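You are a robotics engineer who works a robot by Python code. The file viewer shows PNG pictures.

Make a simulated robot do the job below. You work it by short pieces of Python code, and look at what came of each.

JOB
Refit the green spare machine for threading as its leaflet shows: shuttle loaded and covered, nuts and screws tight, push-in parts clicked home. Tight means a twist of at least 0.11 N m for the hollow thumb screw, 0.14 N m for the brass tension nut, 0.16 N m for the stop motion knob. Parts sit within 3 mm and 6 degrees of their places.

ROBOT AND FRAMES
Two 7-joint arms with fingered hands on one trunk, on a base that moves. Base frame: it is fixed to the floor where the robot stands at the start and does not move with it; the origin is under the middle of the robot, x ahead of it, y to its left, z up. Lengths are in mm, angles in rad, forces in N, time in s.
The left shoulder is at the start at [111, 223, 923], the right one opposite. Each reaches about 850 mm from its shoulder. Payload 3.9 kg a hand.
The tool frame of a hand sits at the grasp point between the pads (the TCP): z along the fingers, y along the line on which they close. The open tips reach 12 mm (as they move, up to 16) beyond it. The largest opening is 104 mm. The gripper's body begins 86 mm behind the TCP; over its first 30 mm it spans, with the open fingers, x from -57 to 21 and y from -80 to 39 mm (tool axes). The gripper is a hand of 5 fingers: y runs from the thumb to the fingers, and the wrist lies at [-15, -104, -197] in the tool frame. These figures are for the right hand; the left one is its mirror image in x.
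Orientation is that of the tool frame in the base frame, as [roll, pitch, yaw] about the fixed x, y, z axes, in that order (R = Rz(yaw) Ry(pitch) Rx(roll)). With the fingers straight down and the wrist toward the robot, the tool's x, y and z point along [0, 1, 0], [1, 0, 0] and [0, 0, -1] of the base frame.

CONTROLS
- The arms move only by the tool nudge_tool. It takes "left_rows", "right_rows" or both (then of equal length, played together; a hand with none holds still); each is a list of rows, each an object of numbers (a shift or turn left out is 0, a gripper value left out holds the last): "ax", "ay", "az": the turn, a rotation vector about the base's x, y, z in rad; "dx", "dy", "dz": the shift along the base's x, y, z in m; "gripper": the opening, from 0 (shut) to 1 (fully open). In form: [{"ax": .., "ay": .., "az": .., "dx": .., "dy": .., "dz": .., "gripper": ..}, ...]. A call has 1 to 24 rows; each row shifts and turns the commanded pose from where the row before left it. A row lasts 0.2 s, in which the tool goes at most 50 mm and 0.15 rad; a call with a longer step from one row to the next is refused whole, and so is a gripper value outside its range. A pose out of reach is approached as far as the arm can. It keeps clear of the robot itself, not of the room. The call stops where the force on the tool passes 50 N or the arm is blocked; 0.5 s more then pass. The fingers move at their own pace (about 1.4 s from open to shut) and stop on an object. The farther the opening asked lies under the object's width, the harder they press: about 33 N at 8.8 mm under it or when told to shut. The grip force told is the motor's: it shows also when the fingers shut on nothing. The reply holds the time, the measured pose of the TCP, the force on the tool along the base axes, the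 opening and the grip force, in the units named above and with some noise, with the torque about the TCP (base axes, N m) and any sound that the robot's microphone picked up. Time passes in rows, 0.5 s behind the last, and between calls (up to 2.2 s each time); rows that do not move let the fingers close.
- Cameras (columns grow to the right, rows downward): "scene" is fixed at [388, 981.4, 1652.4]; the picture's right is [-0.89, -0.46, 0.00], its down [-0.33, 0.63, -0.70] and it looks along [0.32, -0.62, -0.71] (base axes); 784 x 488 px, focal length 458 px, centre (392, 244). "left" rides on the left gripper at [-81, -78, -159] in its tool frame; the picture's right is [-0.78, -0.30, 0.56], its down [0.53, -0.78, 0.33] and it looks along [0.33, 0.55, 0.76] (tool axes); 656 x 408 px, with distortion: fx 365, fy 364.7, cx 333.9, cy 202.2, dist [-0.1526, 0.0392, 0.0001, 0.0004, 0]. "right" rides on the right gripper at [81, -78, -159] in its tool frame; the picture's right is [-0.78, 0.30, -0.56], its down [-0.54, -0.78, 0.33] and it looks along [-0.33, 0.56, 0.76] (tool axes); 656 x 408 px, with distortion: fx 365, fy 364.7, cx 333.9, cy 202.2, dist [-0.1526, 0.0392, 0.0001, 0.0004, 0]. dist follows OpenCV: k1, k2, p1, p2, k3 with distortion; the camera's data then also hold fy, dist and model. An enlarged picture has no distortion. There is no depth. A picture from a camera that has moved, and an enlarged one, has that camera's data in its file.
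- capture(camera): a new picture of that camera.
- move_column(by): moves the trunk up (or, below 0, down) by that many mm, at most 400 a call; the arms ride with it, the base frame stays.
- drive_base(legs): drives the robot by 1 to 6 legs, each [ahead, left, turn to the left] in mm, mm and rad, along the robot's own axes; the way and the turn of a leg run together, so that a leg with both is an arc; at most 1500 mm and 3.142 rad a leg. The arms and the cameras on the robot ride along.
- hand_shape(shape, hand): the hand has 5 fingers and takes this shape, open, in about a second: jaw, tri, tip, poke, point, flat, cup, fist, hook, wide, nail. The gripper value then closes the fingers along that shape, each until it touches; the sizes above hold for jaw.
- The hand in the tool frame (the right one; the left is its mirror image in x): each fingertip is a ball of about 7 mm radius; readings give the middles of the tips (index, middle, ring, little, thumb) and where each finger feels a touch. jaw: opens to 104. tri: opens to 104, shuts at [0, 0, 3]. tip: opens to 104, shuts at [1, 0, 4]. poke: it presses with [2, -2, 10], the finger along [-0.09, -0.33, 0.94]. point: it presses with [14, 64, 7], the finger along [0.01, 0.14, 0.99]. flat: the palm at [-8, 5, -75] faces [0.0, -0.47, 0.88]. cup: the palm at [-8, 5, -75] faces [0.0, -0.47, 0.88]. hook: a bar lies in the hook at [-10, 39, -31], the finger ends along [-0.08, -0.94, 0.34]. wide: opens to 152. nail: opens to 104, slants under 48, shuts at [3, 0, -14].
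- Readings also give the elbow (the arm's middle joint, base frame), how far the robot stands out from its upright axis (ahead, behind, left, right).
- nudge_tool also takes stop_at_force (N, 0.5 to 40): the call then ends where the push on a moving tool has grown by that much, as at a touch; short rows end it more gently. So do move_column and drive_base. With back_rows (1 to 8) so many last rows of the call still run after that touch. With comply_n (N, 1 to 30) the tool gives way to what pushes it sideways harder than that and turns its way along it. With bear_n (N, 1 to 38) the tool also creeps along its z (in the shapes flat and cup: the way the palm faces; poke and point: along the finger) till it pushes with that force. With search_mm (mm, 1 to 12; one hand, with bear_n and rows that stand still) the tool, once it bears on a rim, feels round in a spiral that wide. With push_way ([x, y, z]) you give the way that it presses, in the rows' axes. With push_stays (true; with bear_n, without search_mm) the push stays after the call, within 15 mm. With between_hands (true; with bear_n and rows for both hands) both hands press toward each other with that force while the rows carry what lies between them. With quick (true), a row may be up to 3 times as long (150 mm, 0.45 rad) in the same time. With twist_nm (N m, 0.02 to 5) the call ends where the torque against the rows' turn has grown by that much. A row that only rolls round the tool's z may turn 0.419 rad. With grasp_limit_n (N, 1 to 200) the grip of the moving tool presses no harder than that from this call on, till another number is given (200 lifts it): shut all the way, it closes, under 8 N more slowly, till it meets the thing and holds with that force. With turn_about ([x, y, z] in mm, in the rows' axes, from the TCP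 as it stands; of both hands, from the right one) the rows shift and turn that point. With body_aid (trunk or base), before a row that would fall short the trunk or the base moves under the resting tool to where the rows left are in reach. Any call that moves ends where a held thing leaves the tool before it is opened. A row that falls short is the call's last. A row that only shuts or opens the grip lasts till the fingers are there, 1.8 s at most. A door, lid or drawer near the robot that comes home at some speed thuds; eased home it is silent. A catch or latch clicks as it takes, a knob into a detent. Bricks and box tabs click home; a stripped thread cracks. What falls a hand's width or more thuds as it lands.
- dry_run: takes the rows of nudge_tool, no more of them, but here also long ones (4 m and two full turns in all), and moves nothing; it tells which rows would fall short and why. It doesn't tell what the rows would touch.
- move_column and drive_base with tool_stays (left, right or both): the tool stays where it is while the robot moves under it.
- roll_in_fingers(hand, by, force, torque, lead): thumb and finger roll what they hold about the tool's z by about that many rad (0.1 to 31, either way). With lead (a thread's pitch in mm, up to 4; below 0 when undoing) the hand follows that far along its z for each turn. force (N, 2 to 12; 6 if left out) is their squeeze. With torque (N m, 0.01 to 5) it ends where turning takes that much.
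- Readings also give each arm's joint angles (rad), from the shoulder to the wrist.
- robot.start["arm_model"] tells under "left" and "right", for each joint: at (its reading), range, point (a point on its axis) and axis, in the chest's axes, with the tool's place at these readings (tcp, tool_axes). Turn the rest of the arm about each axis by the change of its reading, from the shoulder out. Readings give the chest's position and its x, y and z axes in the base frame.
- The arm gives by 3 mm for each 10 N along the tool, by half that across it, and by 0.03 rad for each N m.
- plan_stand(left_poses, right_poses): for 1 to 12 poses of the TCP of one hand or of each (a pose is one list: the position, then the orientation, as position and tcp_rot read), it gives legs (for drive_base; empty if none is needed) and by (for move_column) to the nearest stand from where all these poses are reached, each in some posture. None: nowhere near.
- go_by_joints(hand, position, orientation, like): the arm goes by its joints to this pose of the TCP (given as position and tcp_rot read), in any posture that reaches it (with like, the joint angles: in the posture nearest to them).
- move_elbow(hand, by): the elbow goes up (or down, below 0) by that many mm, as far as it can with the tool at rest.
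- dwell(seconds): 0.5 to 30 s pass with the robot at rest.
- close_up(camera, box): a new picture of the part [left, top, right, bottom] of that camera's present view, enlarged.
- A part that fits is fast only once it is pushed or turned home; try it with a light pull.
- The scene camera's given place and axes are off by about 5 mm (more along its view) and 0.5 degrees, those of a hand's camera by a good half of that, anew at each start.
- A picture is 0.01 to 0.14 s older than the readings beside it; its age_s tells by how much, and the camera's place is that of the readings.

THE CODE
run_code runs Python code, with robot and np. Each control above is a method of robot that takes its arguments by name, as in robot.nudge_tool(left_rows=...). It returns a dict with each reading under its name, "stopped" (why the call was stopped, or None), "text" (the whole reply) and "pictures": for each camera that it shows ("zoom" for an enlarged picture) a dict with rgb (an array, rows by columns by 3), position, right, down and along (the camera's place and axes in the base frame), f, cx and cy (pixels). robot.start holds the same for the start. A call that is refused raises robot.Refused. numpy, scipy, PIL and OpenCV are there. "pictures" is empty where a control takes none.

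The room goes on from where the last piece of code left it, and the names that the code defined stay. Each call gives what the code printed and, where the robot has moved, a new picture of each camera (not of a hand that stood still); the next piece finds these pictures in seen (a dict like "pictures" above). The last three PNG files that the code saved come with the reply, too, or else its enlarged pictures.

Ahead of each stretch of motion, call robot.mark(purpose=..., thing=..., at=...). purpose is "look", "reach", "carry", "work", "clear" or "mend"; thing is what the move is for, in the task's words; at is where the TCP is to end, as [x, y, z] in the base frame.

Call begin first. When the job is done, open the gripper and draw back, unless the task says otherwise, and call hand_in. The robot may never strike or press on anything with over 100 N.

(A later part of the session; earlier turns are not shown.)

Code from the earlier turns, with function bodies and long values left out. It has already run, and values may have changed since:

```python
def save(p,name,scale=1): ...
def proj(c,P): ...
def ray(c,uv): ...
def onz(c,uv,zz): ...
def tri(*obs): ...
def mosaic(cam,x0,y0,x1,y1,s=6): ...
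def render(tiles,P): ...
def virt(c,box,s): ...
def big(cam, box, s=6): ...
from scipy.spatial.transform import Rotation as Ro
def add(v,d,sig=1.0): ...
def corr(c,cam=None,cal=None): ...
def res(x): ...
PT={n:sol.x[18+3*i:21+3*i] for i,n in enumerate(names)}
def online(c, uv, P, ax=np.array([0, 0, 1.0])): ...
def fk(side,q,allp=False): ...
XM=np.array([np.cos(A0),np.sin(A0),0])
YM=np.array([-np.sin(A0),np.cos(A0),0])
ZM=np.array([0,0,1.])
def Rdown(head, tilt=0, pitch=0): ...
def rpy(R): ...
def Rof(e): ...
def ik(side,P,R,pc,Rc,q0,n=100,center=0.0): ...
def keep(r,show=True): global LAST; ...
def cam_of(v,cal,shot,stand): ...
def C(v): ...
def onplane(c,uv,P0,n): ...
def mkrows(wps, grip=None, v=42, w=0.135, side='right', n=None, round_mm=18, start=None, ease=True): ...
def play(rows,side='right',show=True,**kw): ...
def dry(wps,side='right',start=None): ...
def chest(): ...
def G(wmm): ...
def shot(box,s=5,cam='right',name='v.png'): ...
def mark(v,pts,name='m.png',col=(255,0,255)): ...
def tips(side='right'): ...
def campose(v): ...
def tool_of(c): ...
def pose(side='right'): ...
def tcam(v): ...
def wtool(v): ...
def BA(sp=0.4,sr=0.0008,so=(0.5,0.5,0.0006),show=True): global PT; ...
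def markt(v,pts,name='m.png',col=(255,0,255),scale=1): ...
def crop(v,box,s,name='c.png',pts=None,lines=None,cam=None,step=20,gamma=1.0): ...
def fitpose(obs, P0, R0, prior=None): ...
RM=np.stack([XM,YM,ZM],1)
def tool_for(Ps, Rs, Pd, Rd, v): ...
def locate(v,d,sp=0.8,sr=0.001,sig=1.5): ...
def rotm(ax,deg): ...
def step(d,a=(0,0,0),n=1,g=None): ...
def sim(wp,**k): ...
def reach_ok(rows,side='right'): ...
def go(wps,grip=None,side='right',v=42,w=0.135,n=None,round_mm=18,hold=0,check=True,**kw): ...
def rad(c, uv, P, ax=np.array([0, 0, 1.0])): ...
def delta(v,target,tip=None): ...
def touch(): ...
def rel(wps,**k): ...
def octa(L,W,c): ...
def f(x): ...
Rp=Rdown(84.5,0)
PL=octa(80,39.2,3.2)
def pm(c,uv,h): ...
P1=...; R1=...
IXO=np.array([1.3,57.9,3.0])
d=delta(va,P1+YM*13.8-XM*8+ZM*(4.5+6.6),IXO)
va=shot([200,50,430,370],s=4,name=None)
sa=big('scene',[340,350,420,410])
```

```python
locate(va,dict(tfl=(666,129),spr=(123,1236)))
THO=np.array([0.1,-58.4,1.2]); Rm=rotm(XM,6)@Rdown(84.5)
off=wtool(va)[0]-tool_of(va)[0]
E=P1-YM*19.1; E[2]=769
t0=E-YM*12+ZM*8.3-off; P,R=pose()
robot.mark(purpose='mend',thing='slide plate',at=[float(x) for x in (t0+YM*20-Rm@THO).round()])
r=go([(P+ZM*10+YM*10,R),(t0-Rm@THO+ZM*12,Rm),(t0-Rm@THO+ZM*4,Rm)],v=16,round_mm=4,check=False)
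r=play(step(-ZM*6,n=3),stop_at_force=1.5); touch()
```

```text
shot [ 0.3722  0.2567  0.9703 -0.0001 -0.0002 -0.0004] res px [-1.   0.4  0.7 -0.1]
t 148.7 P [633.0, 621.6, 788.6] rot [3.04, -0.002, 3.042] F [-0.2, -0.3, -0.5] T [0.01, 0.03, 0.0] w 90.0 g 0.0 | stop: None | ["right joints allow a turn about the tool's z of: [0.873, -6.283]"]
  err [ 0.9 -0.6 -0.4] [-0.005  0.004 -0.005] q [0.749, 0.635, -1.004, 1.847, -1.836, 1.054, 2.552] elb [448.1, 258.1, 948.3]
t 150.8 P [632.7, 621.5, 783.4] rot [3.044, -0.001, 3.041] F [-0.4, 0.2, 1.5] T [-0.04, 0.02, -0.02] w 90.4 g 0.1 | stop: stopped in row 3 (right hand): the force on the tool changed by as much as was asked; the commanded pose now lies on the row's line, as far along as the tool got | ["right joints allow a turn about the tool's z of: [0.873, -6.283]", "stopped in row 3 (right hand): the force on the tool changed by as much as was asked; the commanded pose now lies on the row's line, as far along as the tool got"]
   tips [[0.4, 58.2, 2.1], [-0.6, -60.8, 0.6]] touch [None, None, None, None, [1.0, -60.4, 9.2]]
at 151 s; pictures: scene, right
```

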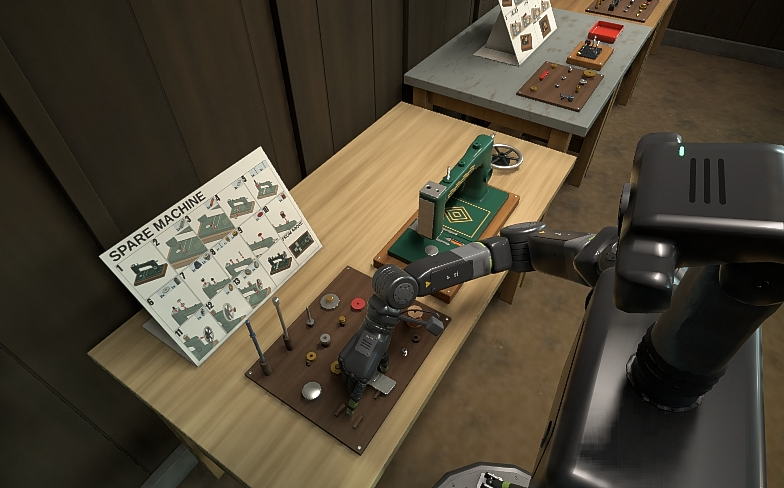

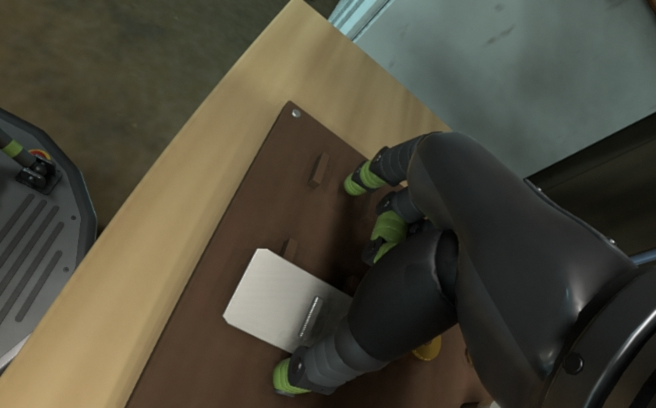

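```python
r=play(step(YM*3+ZM*0.5)+step(YM*20.5,n=6),stop_at_force=6); touch()
va=shot([200,200,400,400],s=4,name='v.png'); sa=big('scene',[340,350,420,410]); crop(sa,[70,70,370,330],3,'s.png');
```

```text
t 155.0 P [635.7, 645.1, 785.7] rot [3.044, 0.0, 3.041] F [0.2, -1.4, 0.9] T [-0.05, 0.02, 0.02] w 86.1 g 0.0 | stop: None | ["right joints allow a turn about the tool's z of: [0.698, -6.283]"]
   tips [[0.4, 58.2, 2.1], [1.0, -56.1, 1.0]] touch [None, None, None, None, [2.3, -54.1, 5.8]]
at 161 s; pictures: scene, right, v.png, s.png
```

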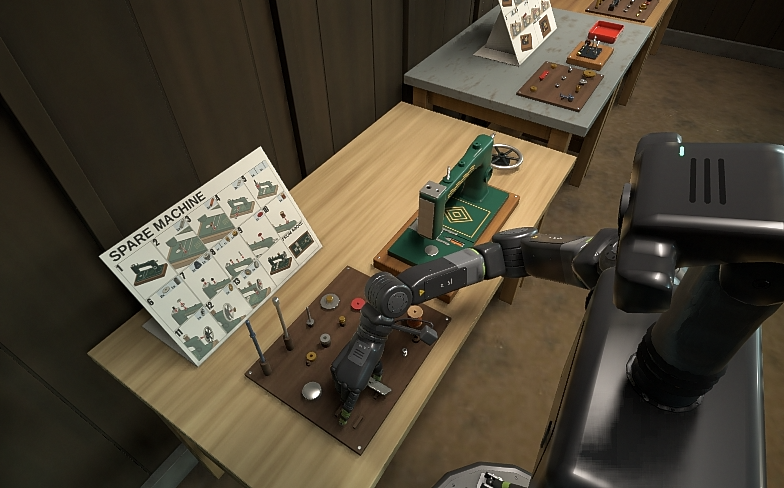

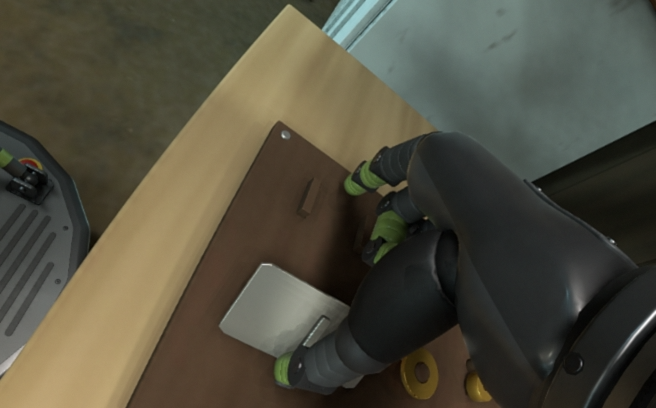

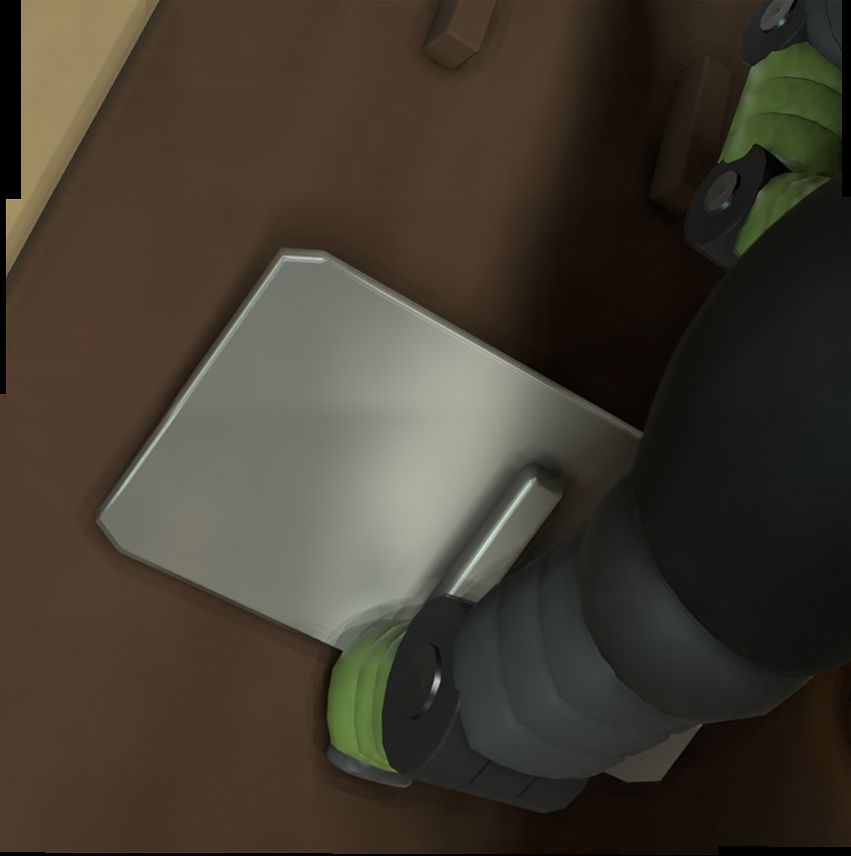

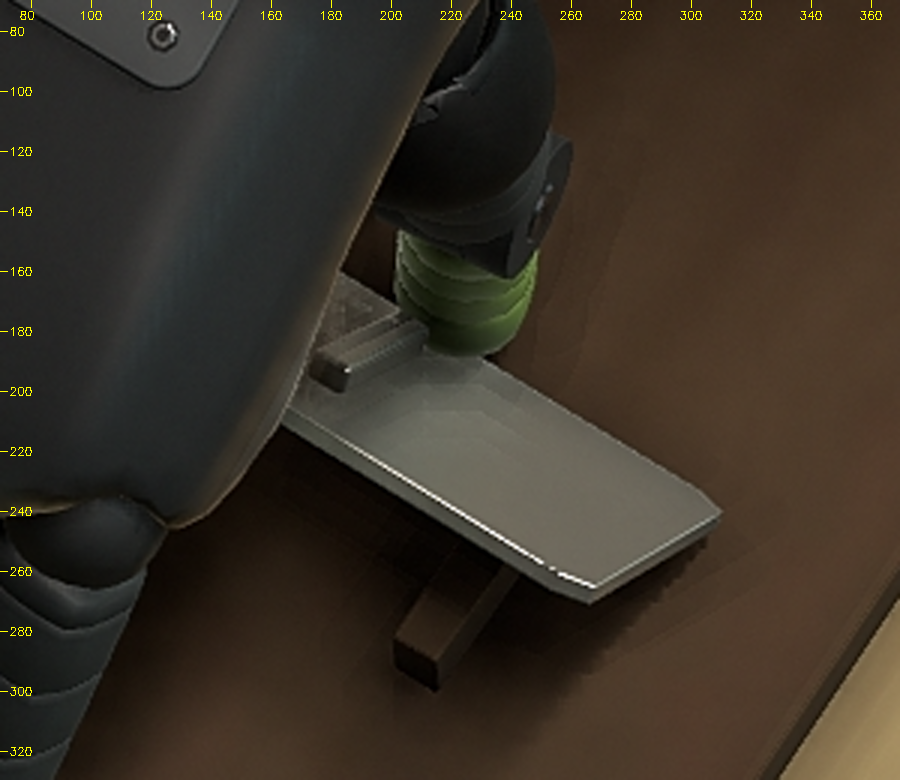

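```python
r=play(step(-YM*13+ZM*0.5,n=4)+[{},{}])
robot.mark(purpose='reach',thing='slide plate',at=[619,610,767])
P,R=pose()
r=go([(P+ZM*14-YM*6,R),([620,610,797],Rp),([619,610,786],Rp)],grip=[(0.45,G(48))],v=12,round_mm=4,hold=2,check=False); touch()
va=shot([235,110,420,350],s=5,name='v.png'); sa=big('scene',[340,350,420,410]); crop(sa,[70,70,370,330],3,'s.png');
```

```text
t 164.2 P [633.9, 632.1, 785.0] rot [3.043, -0.001, 3.041] F [-0.6, -0.1, 0.2] T [-0.02, 0.02, 0.01] w 88.6 g 0.1 | stop: None | ["right joints allow a turn about the tool's z of: [0.698, -6.283]"]
t 167.2 P [620.6, 610.8, 785.6] rot [3.14, 0.001, 3.051] F [0.7, -0.5, -0.3] T [0.03, 0.0, -0.02] w 47.8 g 0.0 | stop: None | ["right joints allow a turn about the tool's z of: [0.698, -6.109]"]
  err [0.  0.2 0.1] [0.002 0.001 0.005] q [0.77, 0.642, -1.035, 1.895, -1.908, 1.133, 2.632] elb [453.2, 255.5, 953.4]
   tips [[1.2, 30.7, -14.0], [0.9, -32.1, -14.1]] touch None
at 167 s; pictures: scene, right, v.png, s.png
```

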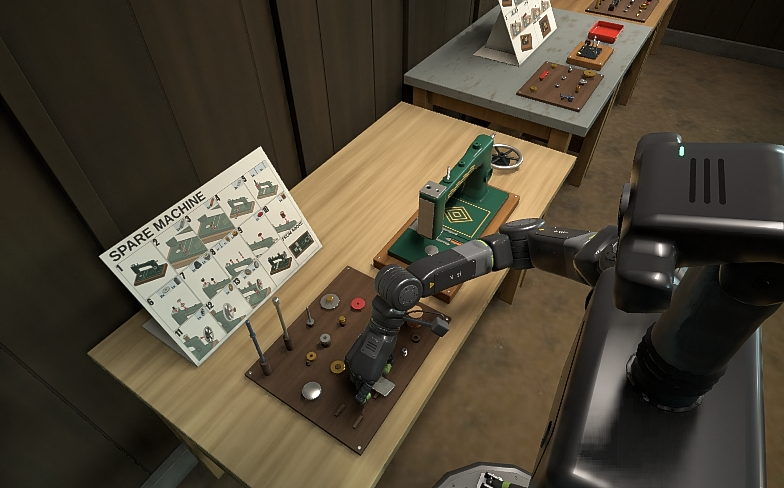

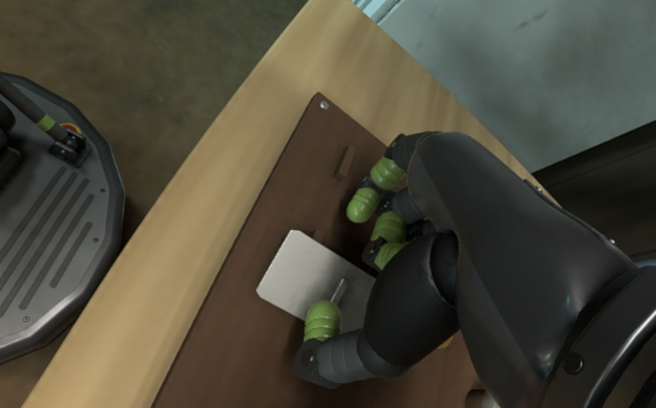

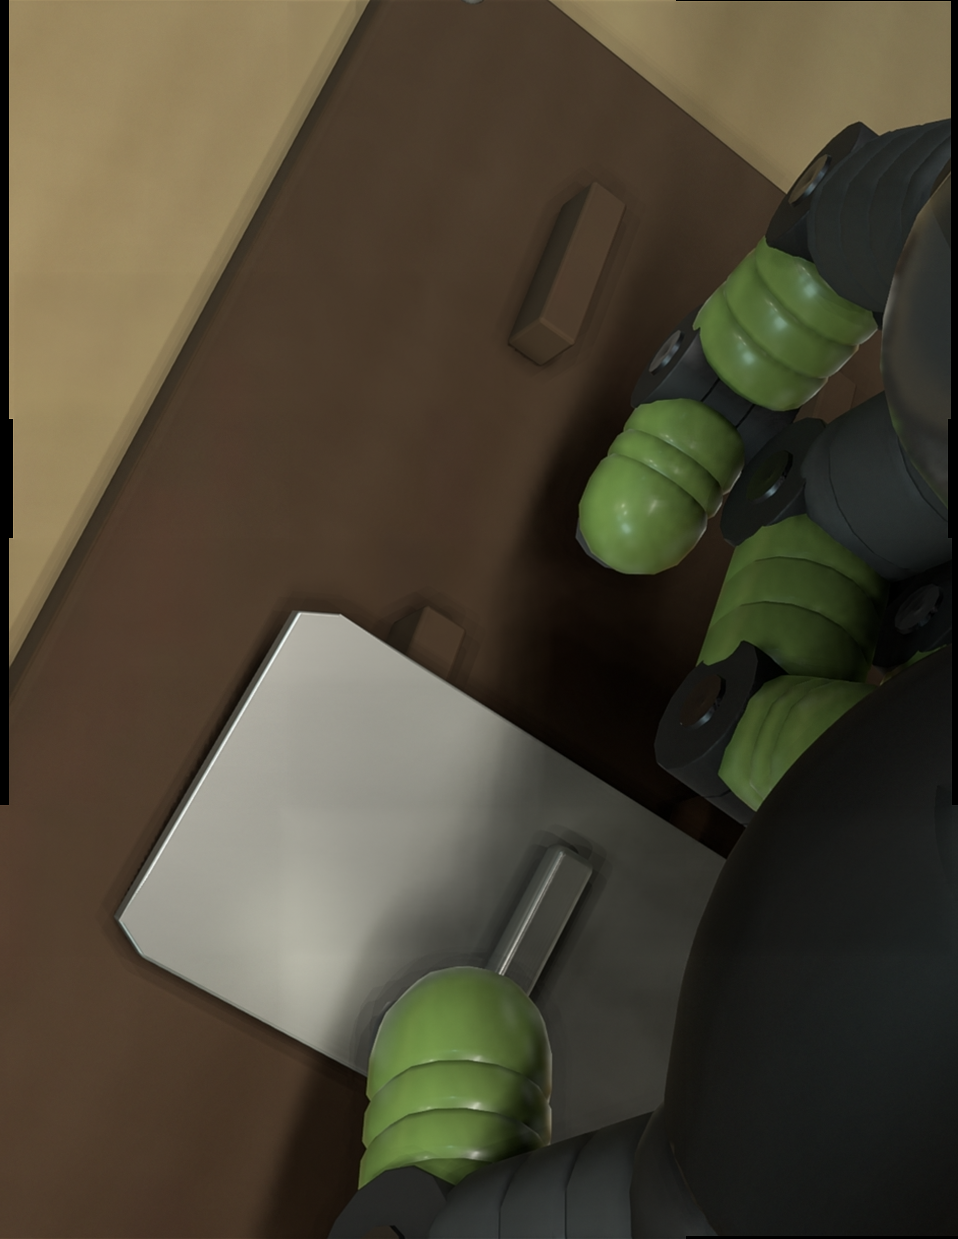

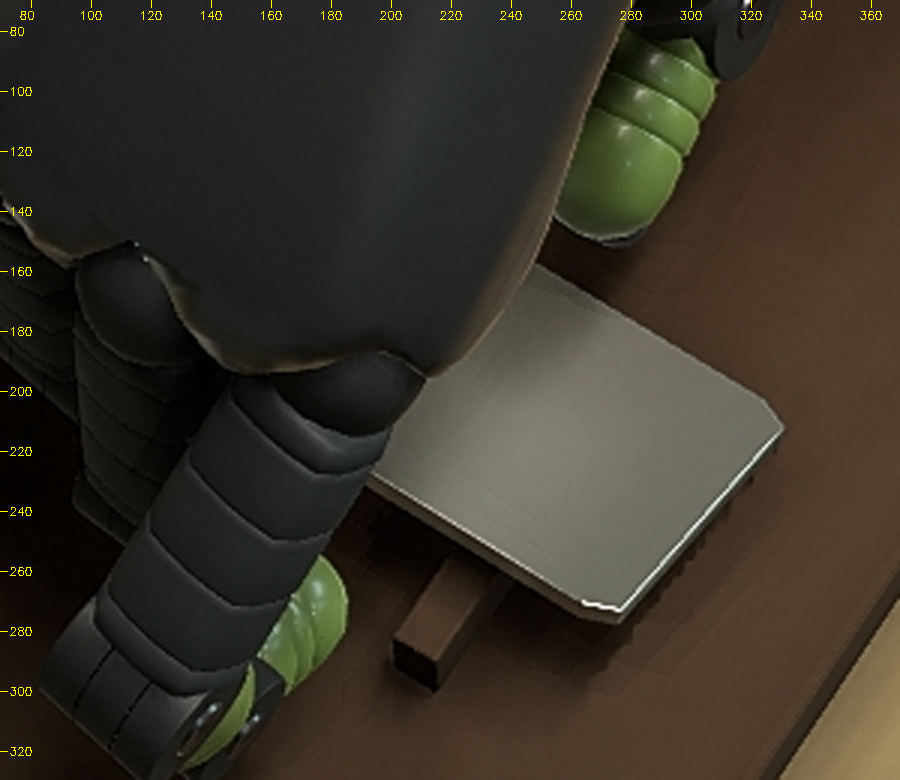

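```python
ch=C(va); cs=C(sa)
P1,R1=fitpose([(ch,PL['NL'],(298,613),4),(ch,PL['LN'],(341,616),4),(ch,PL['NR'],(118,917),4),(ch,PL['RN'],(141,955),4),(cs,PL['NL'],(276,273),1),(cs,PL['LN'],(263,270),1),(cs,PL['NR'],(331,212),1),(cs,PL['RN'],(324,202),1),(ch,(-1.7,11.5,3),(561,849),6)],P1,R1)
print(P1.round(1),Ro.from_matrix(RM.T@R1).as_euler('xyz',degrees=True).round(1))
IXN=np.array([1.2,28.5,-5.3])
robot.mark(purpose='mend',thing='slide plate',at=[618,600,775])
d=delta(va,P1+R1@np.array([-11,12.0,0])+ZM*1.5,IXN); print(d)
r=play(step(d*[1,1,0.2],n=2)+step([0,0,d[2]*0.8-8],n=5),stop_at_force=3); touch()
sa=big('scene',[340,350,420,410]); crop(sa,[70,70,370,330],3,'s.png'); vh=shot([235,150,420,350],s=4,name='v.png')
```

```text
res [ 0.9  0.4  0.2  0.5  0.6  0.6  0.6  0.3  0.4  0.1  0.1  0.5  0.6  0.1  0.8  0.9  0.4 -0.5]
[630.7 599.  777.5] [20.   1.2 -0.1]
[  0.28719047 -27.11364681  -8.12436123]
t 169.9 P [620.1, 584.8, 772.9] rot [3.137, 0.0, 3.051] F [-0.3, 0.3, 1.6] T [0.06, 0.04, 0.02] w 47.8 g 0.0 | stop: stopped in row 7 (right hand): the force on the tool changed by as much as was asked; the commanded pose now lies on the row's line, as far along as the tool got | ["right joints allow a turn about the tool's z of: [0.349, -6.109]", "stopped in row 7 (right hand): the force on the tool changed by as much as was asked; the commanded pose now lies on the row's line, as far along as the tool got"]
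   tips [[1.2, 30.7, -14.0], [0.9, -32.1, -14.1]] touch [[4.0, 28.2, -6.0], None, None, None, None]
at 170 s; pictures: scene, right, s.png, v.png
```

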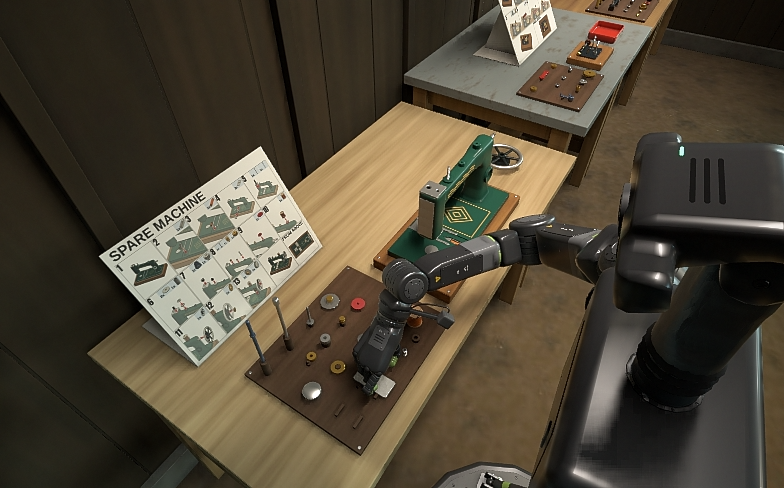

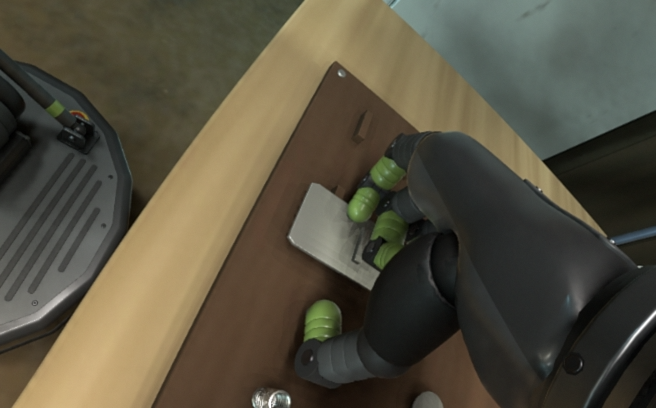

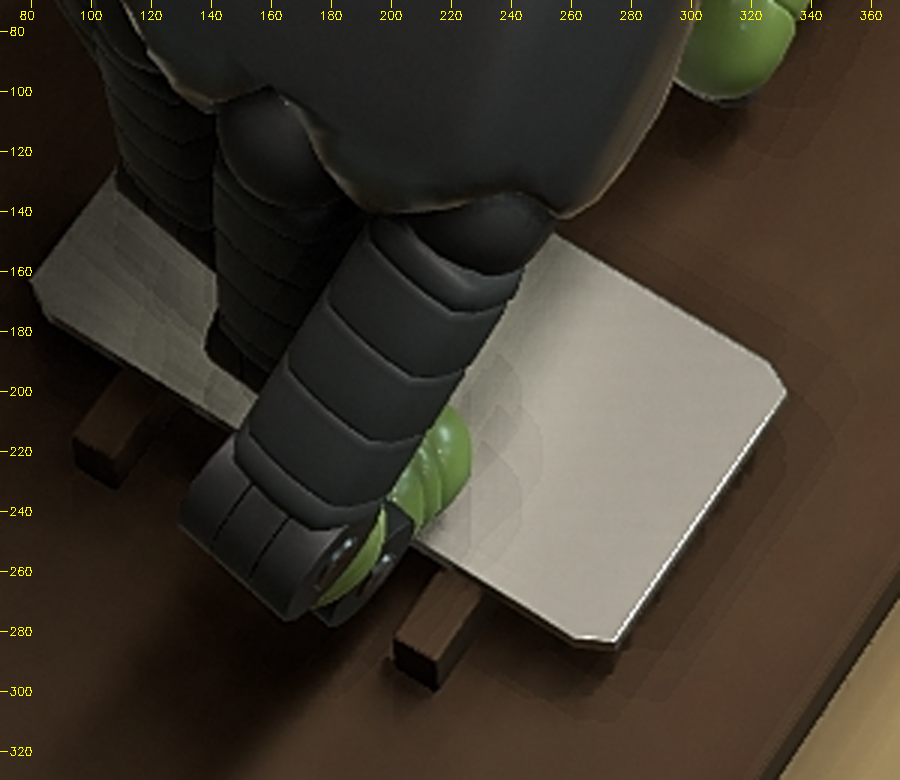

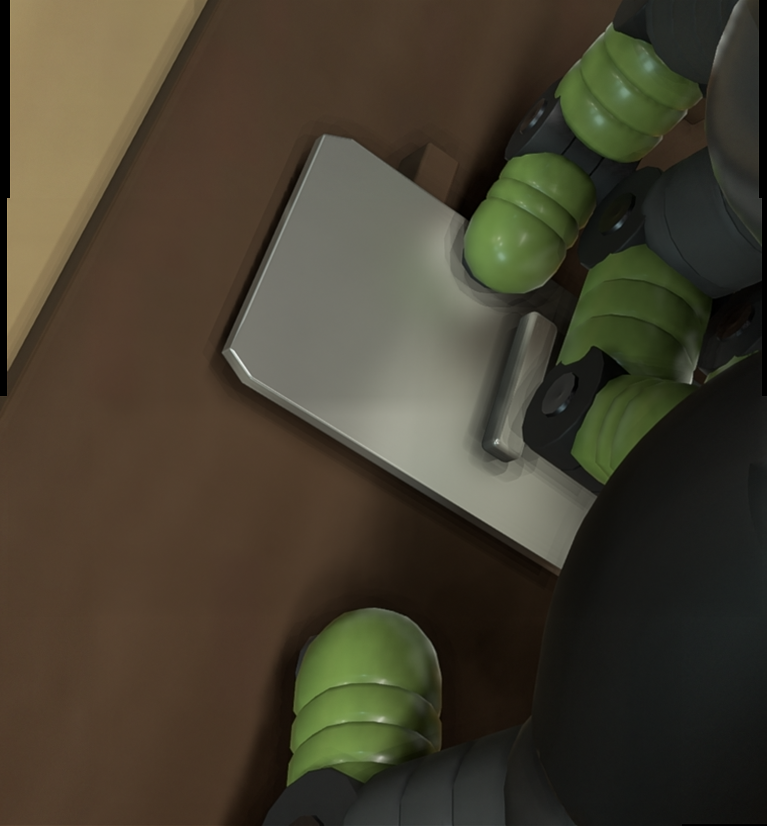

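```python
r=play(step(-ZM*1.3)+step(YM*6,n=3)); touch()
sa=big('scene',[340,350,420,410]); crop(sa,[70,70,370,330],2.5,'s.png');
```

```text
t 171.2 P [620.6, 588.5, 772.9] rot [3.137, 0.001, 3.051] F [-0.4, -1.0, 4.1] T [0.1, 0.02, 0.02] w 46.9 g 0.0 | stop: None | ["right joints allow a turn about the tool's z of: [0.698, -6.109]"]
   tips [[0.7, 30.2, -15.0], [0.9, -32.1, -14.1]] touch [[4.8, 27.2, -7.2], None, None, None, None]
at 171 s; pictures: scene, right, s.png
```

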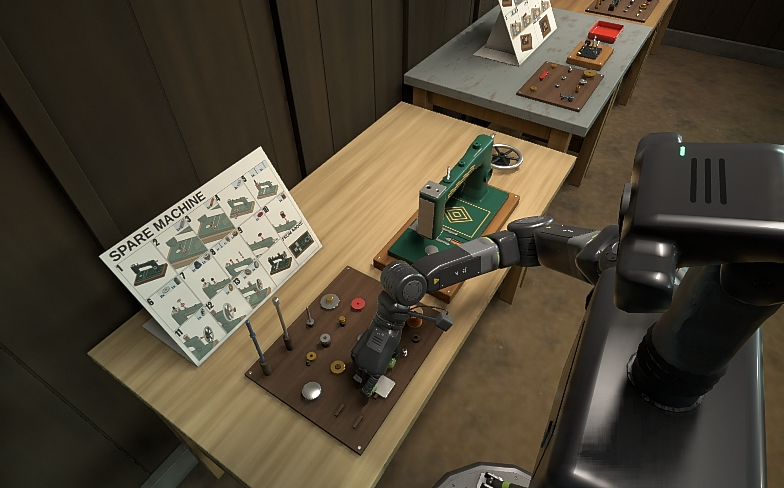

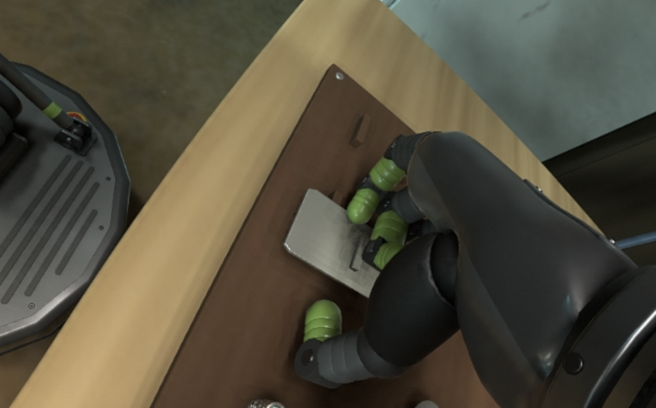

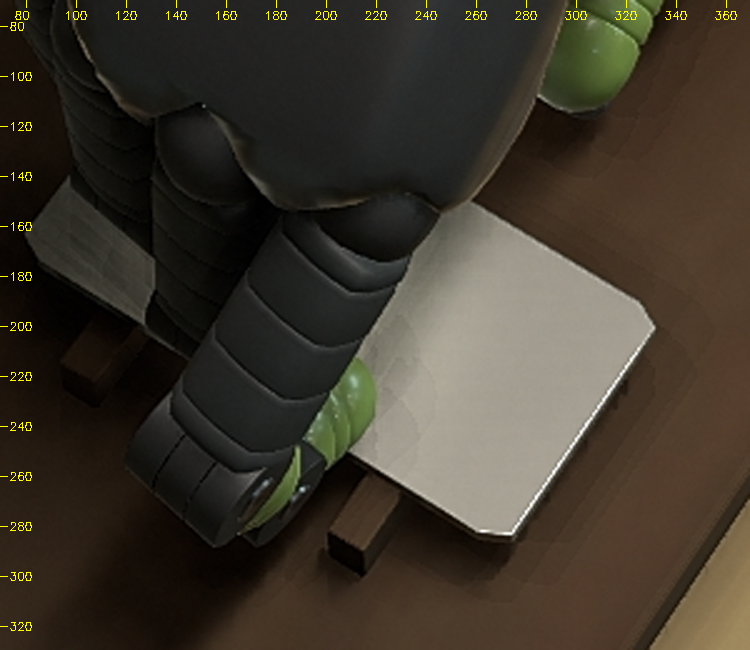

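```python
P,R=pose(); pn=lambda w: np.array([2.5,w/2+4,-6.5]); N0=P+R@pn(47)
seq=[(47,2.5,1),(47,5,2),(47,7,3)]+[(w,np.degrees(np.arcsin(7.2/(w+12))),3) for w in (43,39,35,31,27.4,23.8,20.2,16.6)]
rows=[]; Pp_,Rp_=P,R
for w,ro,sh_ in seq:
    Rn=rotm(XM,ro)@R; Pn=N0-YM*sh_-Rn@pn(w)
    rows+=step(Pn-Pp_,a=Ro.from_matrix(Rn@Rp_.T).as_rotvec(),g=G(w+1) if w<47 else None); Pp_,Rp_=Pn,Rn
r=play(rows+[{}]); touch()
sa=big('scene',[340,350,420,410]); crop(sa,[50,70,370,330],2.5,'s.png'); vh=shot([235,150,420,350],s=4,name='v.png')
```

```text
t 174.0 P [621.6, 602.1, 771.3] rot [2.895, 0.007, 3.045] F [-0.9, -2.3, 5.4] T [0.04, 0.01, 0.02] w 18.2 g 0.1 | stop: stopped in row 12 (right hand): the held thing left the tool; the commanded pose is now the measured one | ["right joints allow a turn about the tool's z of: [1.047, -4.712]", 'stopped in row 12 (right hand): the held thing left the tool; the commanded pose is now the measured one']
   tips [[3.1, 14.5, -14.4], [2.0, -15.0, -16.7]] touch [[5.5, 13.3, -8.3], None, None, None, [2.0, -16.2, -8.1]]
at 174 s; pictures: scene, right, s.png, v.png
```

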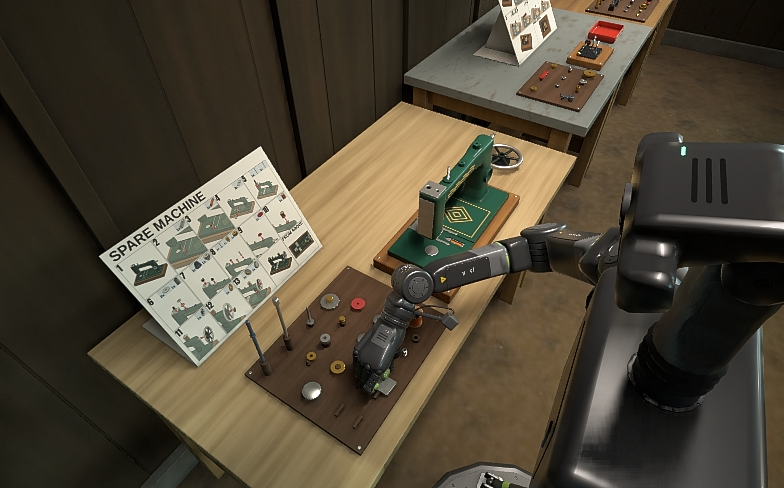

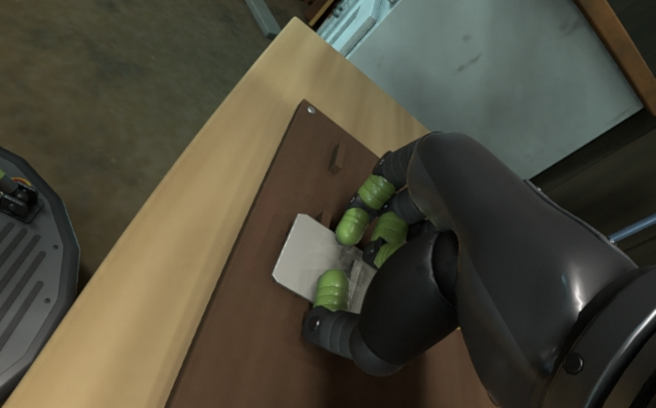

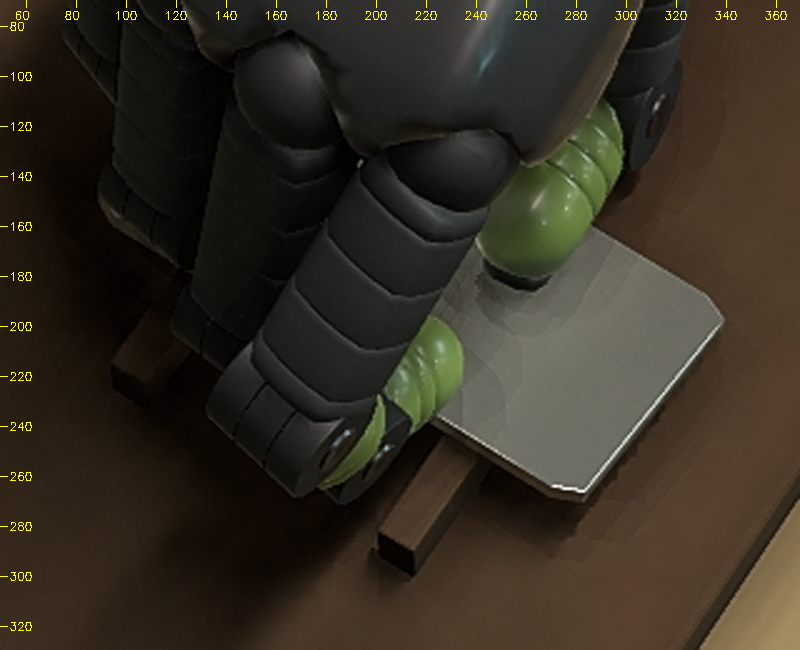

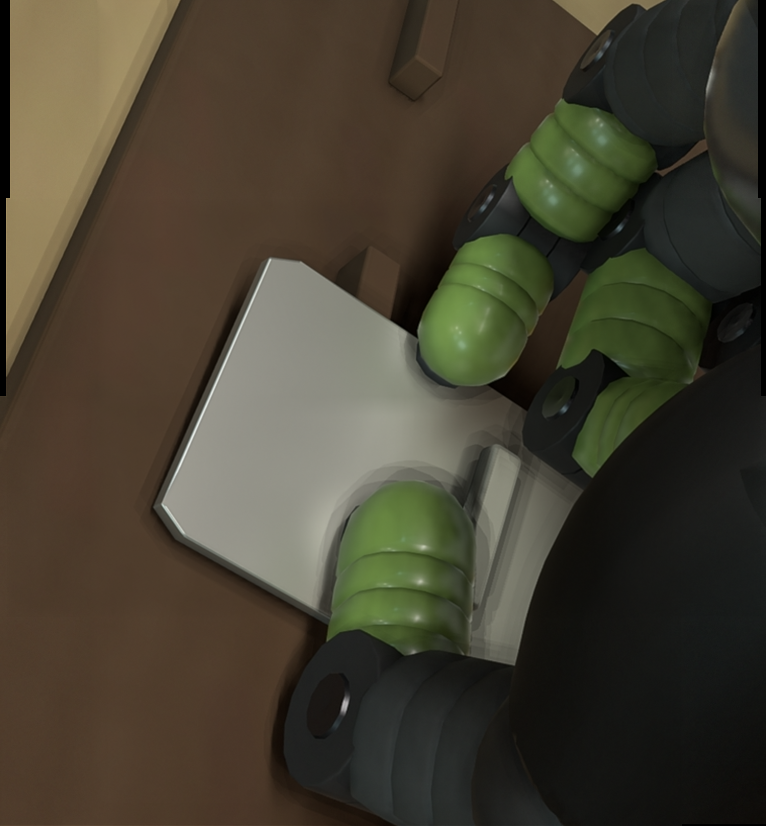

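```python
robot.mark(purpose='mend',thing='slide plate',at=[620,597,765])
Rq=rotm(XM,4)@Rdown(84.5); P,R=pose()
r=go([(P+ZM*6,R),([620,597,783],Rq)],grip=[(0.3,G(48))],v=8,w=0.08,round_mm=2,hold=2,check=False); touch()
va=shot([235,80,420,350],s=5,name=None); mark(va,{'tfl':PT['tfl']}); sa=big('scene',[340,350,420,410]); crop(sa,[70,70,370,330],3,'s.png');
```

```text
t 175.6 P [621.4, 597.0, 780.7] rot [3.068, -0.002, 3.046] F [-0.3, 0.4, 0.9] T [0.03, 0.02, 0.04] w 48.8 g 0.1 | stop: None | ["right joints allow a turn about the tool's z of: [0.349, -6.283]"]
  err [ 0.7 -0.1 -1.5] [ 0.001  0.002 -0.001] q [0.712, 0.7, -0.991, 1.89, -1.834, 1.059, 2.532] elb [436.6, 241.2, 952.3]
   tips [[1.0, 30.7, -13.8], [0.5, -32.6, -14.6]] touch None
tfl [458.4  89.7];
at 176 s; pictures: scene, right, m.png, s.png
```

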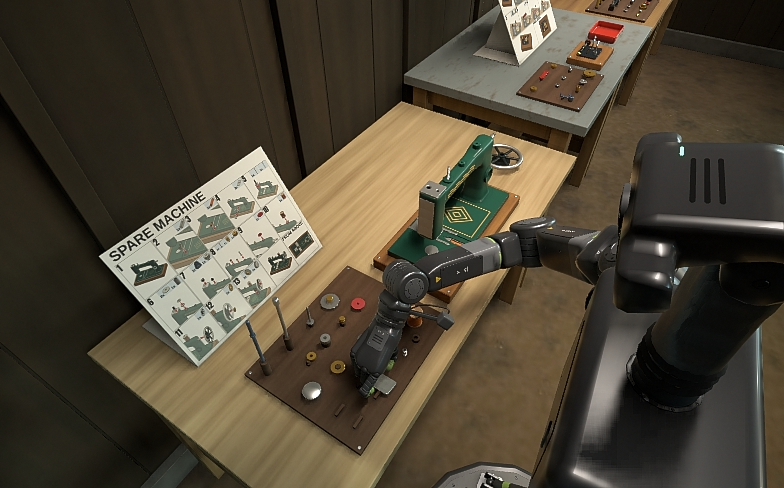

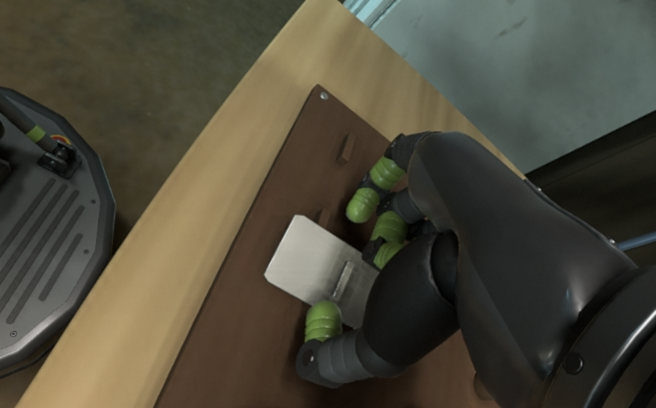

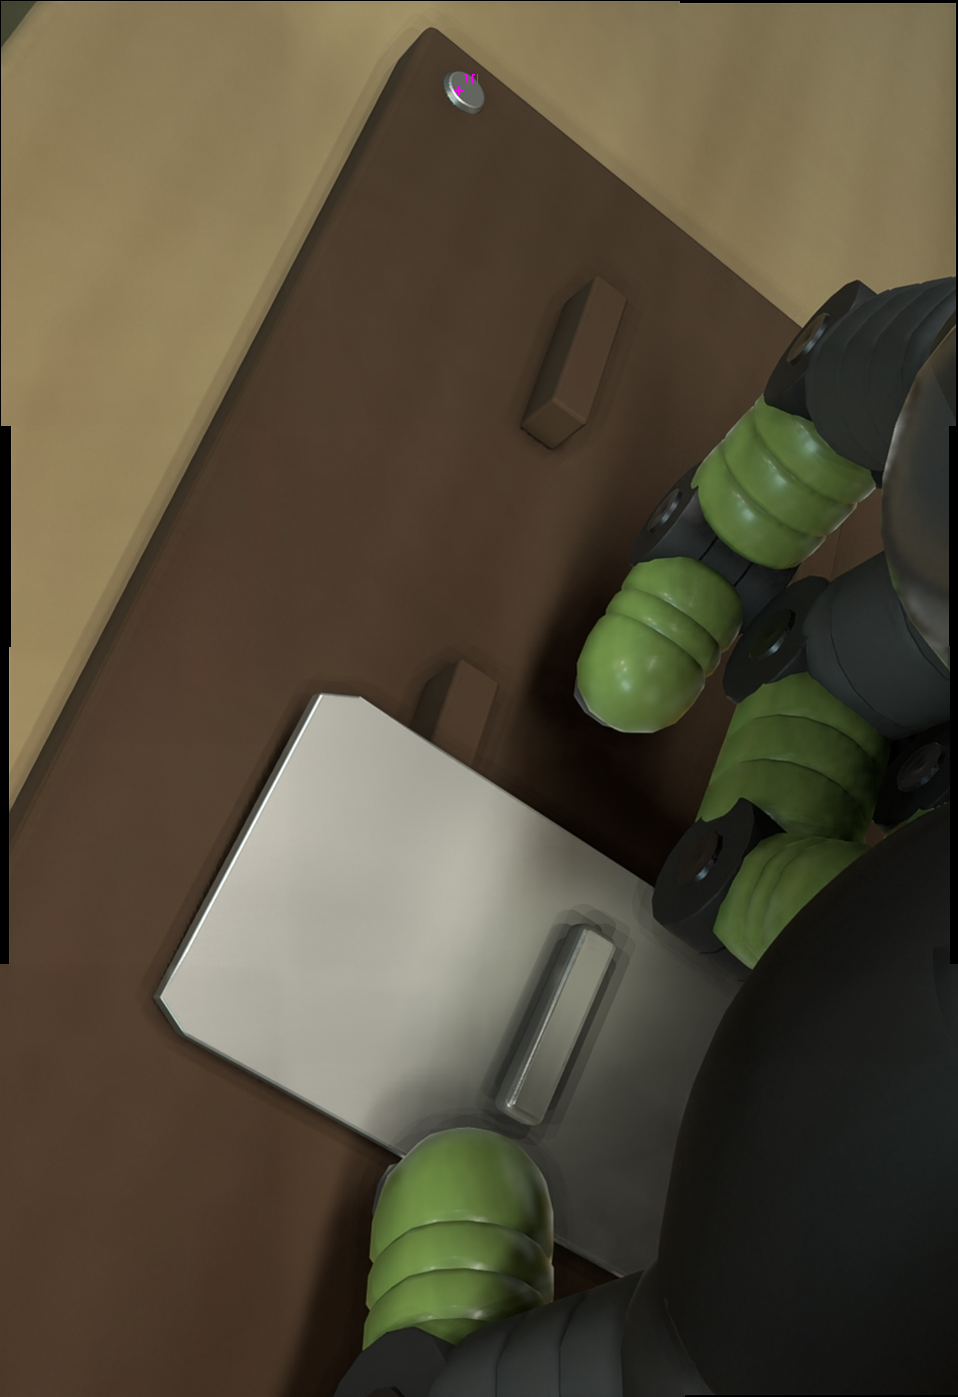

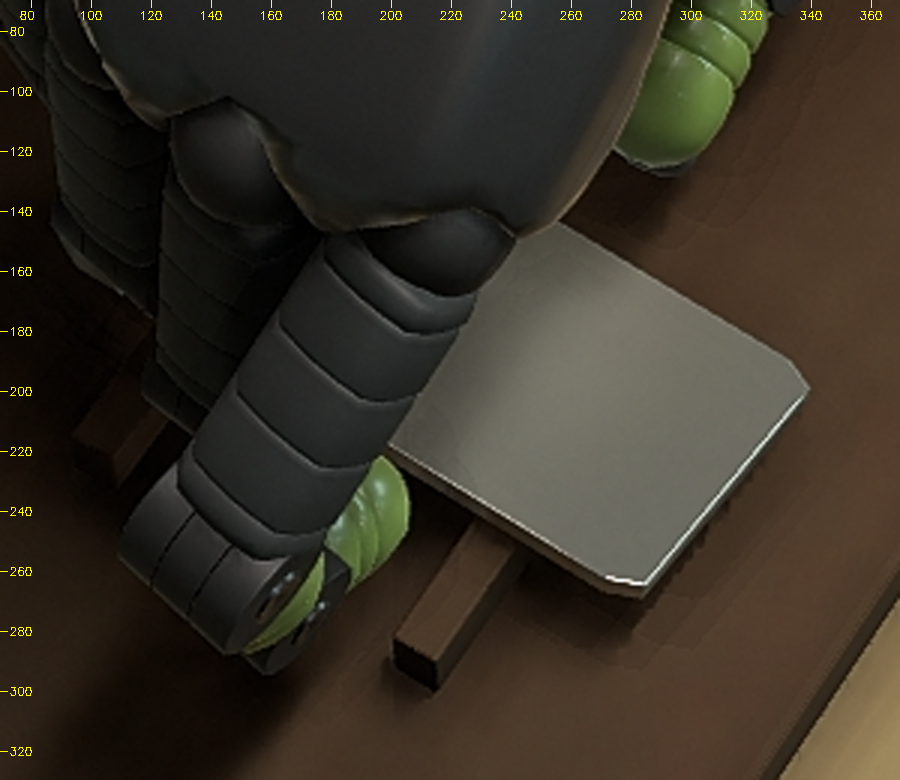

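```python
locate(va,dict(tfl=(465,90)))
ch=C(va); cs=C(sa)
P1,R1=fitpose([(ch,PL['NL'],(322,695),4),(ch,PL['LN'],(361,698),4),(ch,PL['NR'],(161,996),4),(ch,PL['RN'],(185,1032),4),(cs,PL['NL'],(285,264),1),(cs,PL['LN'],(272,261),1),(cs,PL['NR'],(339.5,199),1),(cs,PL['RN'],(333,189),1),(ch,(-1.7,11.5,3),(585,930),6),(ch,(-1.7,-11.5,3),(510,1103),6)],P1,R1)
print(P1.round(1),Ro.from_matrix(RM.T@R1).as_euler('xyz',degrees=True).round(1))
THN=np.array([0.5,-32,-14.2]); E=P1+R1@np.array([-10.5,-19.6,0]); t0=E-YM*9.5; t0[2]=778
d=delta(va,t0,THN); print(d)
r=play(step(d*[1,1,0.4],n=2)+step([0,0,d[2]*0.6-4],n=6),stop_at_force=4); touch()
vh=shot([235,150,420,370],s=4,name='v.png')
```

```text
shot [-0.8029 -0.0234 -0.0286  0.     -0.0003 -0.0001] res px [-0.4 -0. ]
res [-0.2 -0.4 -0.2 -0.2 -0.1  0.  -0.   0.4 -0.2 -0.3 -0.4  0.3  0.2 -0.4 -0.1  0.2  0.8 -1.8 -1.   1.8]
[630.4 593.8 777.3] [16.7  0.   0.1]
[  0.75018959   2.88400055 -14.91493479]
t 177.8 P [622.7, 600.1, 765.3] rot [3.071, 0.001, 3.045] F [0.4, 0.1, 1.8] T [-0.06, -0.02, 0.06] w 47.8 g 0.0 | stop: stopped in row 8 (right hand): the force on the tool changed by as much as was asked; the commanded pose now lies on the row's line, as far along as the tool got | ["right joints allow a turn about the tool's z of: [0.873, -6.283]", "stopped in row 8 (right hand): the force on the tool changed by as much as was asked; the commanded pose now lies on the row's line, as far along as the tool got"]
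   tips [[1.0, 30.7, -13.8], [0.5, -32.6, -14.6]] touch [None, None, None, None, [-2.4, -27.6, -6.4]]
at 178 s; pictures: scene, right, v.png
```

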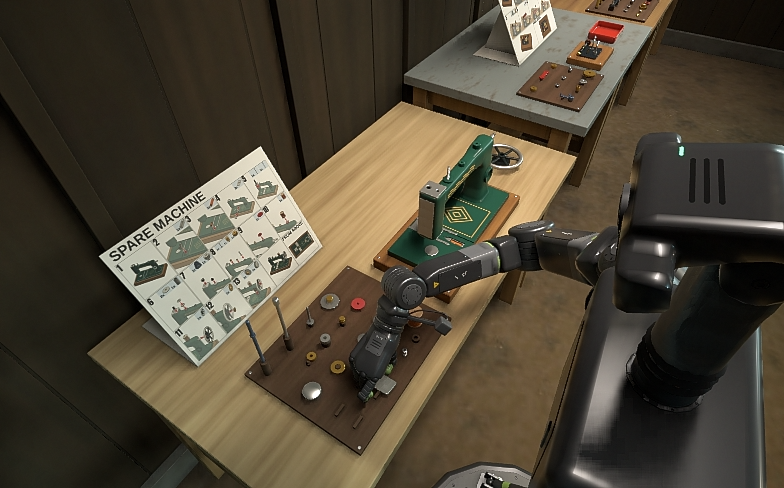

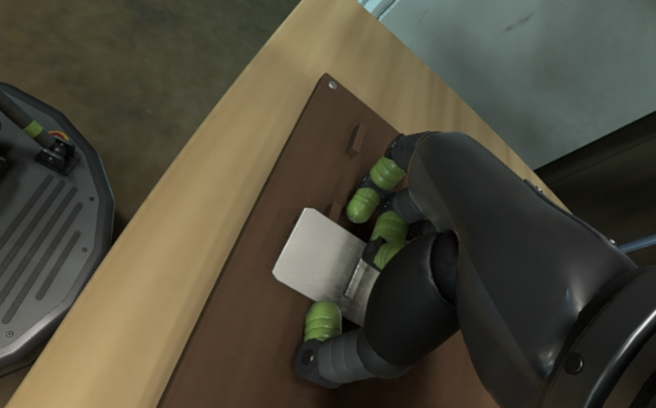

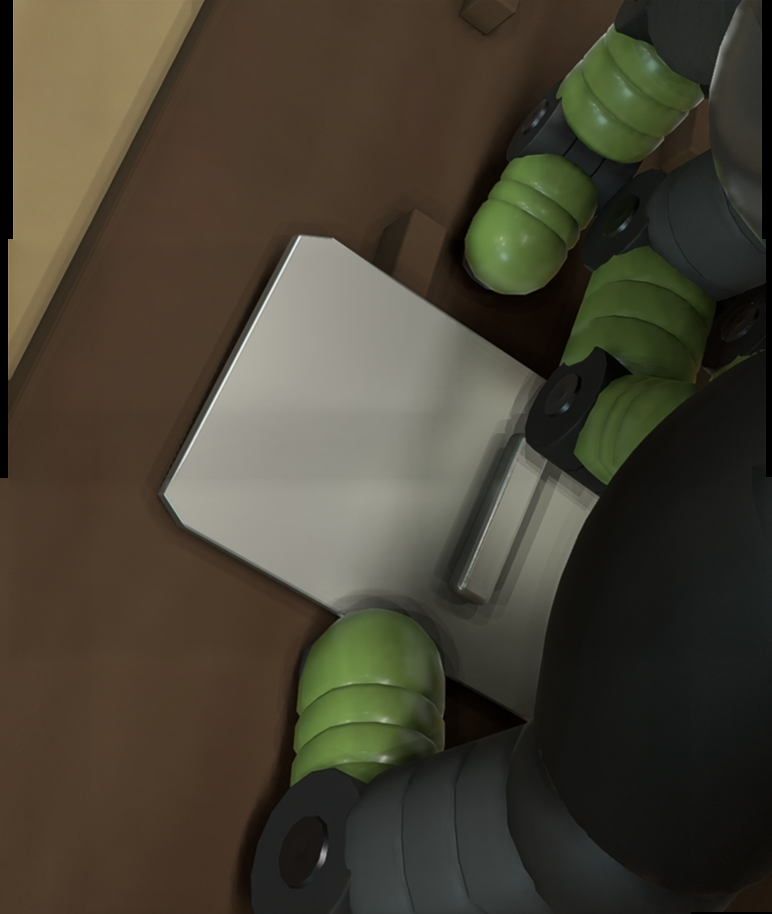

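```python
r=play([{},{},{'gripper':0.0},{},{}],grasp_limit_n=6,bear_n=3.5); touch()
vh=shot([235,150,420,370],s=4,name='v.png'); sa=big('scene',[340,350,420,410]); crop(sa,[70,70,370,330],2.5,'s.png');
```

```text
t 180.7 P [622.8, 600.2, 765.0] rot [3.073, 0.003, 3.045] F [1.4, -1.4, 4.6] T [-0.05, 0.0, 0.0] w 19.4 g 6.2 | stop: None | ["right joints allow a turn about the tool's z of: [0.873, -6.283]"]
   tips [[2.7, 15.2, -14.0], [3.6, -19.2, -15.3]] touch [[3.8, 14.5, -17.0], [-10.6, 20.7, -23.7], None, None, [-0.7, -17.0, -6.8]]
at 181 s; pictures: scene, right, v.png, s.png
```

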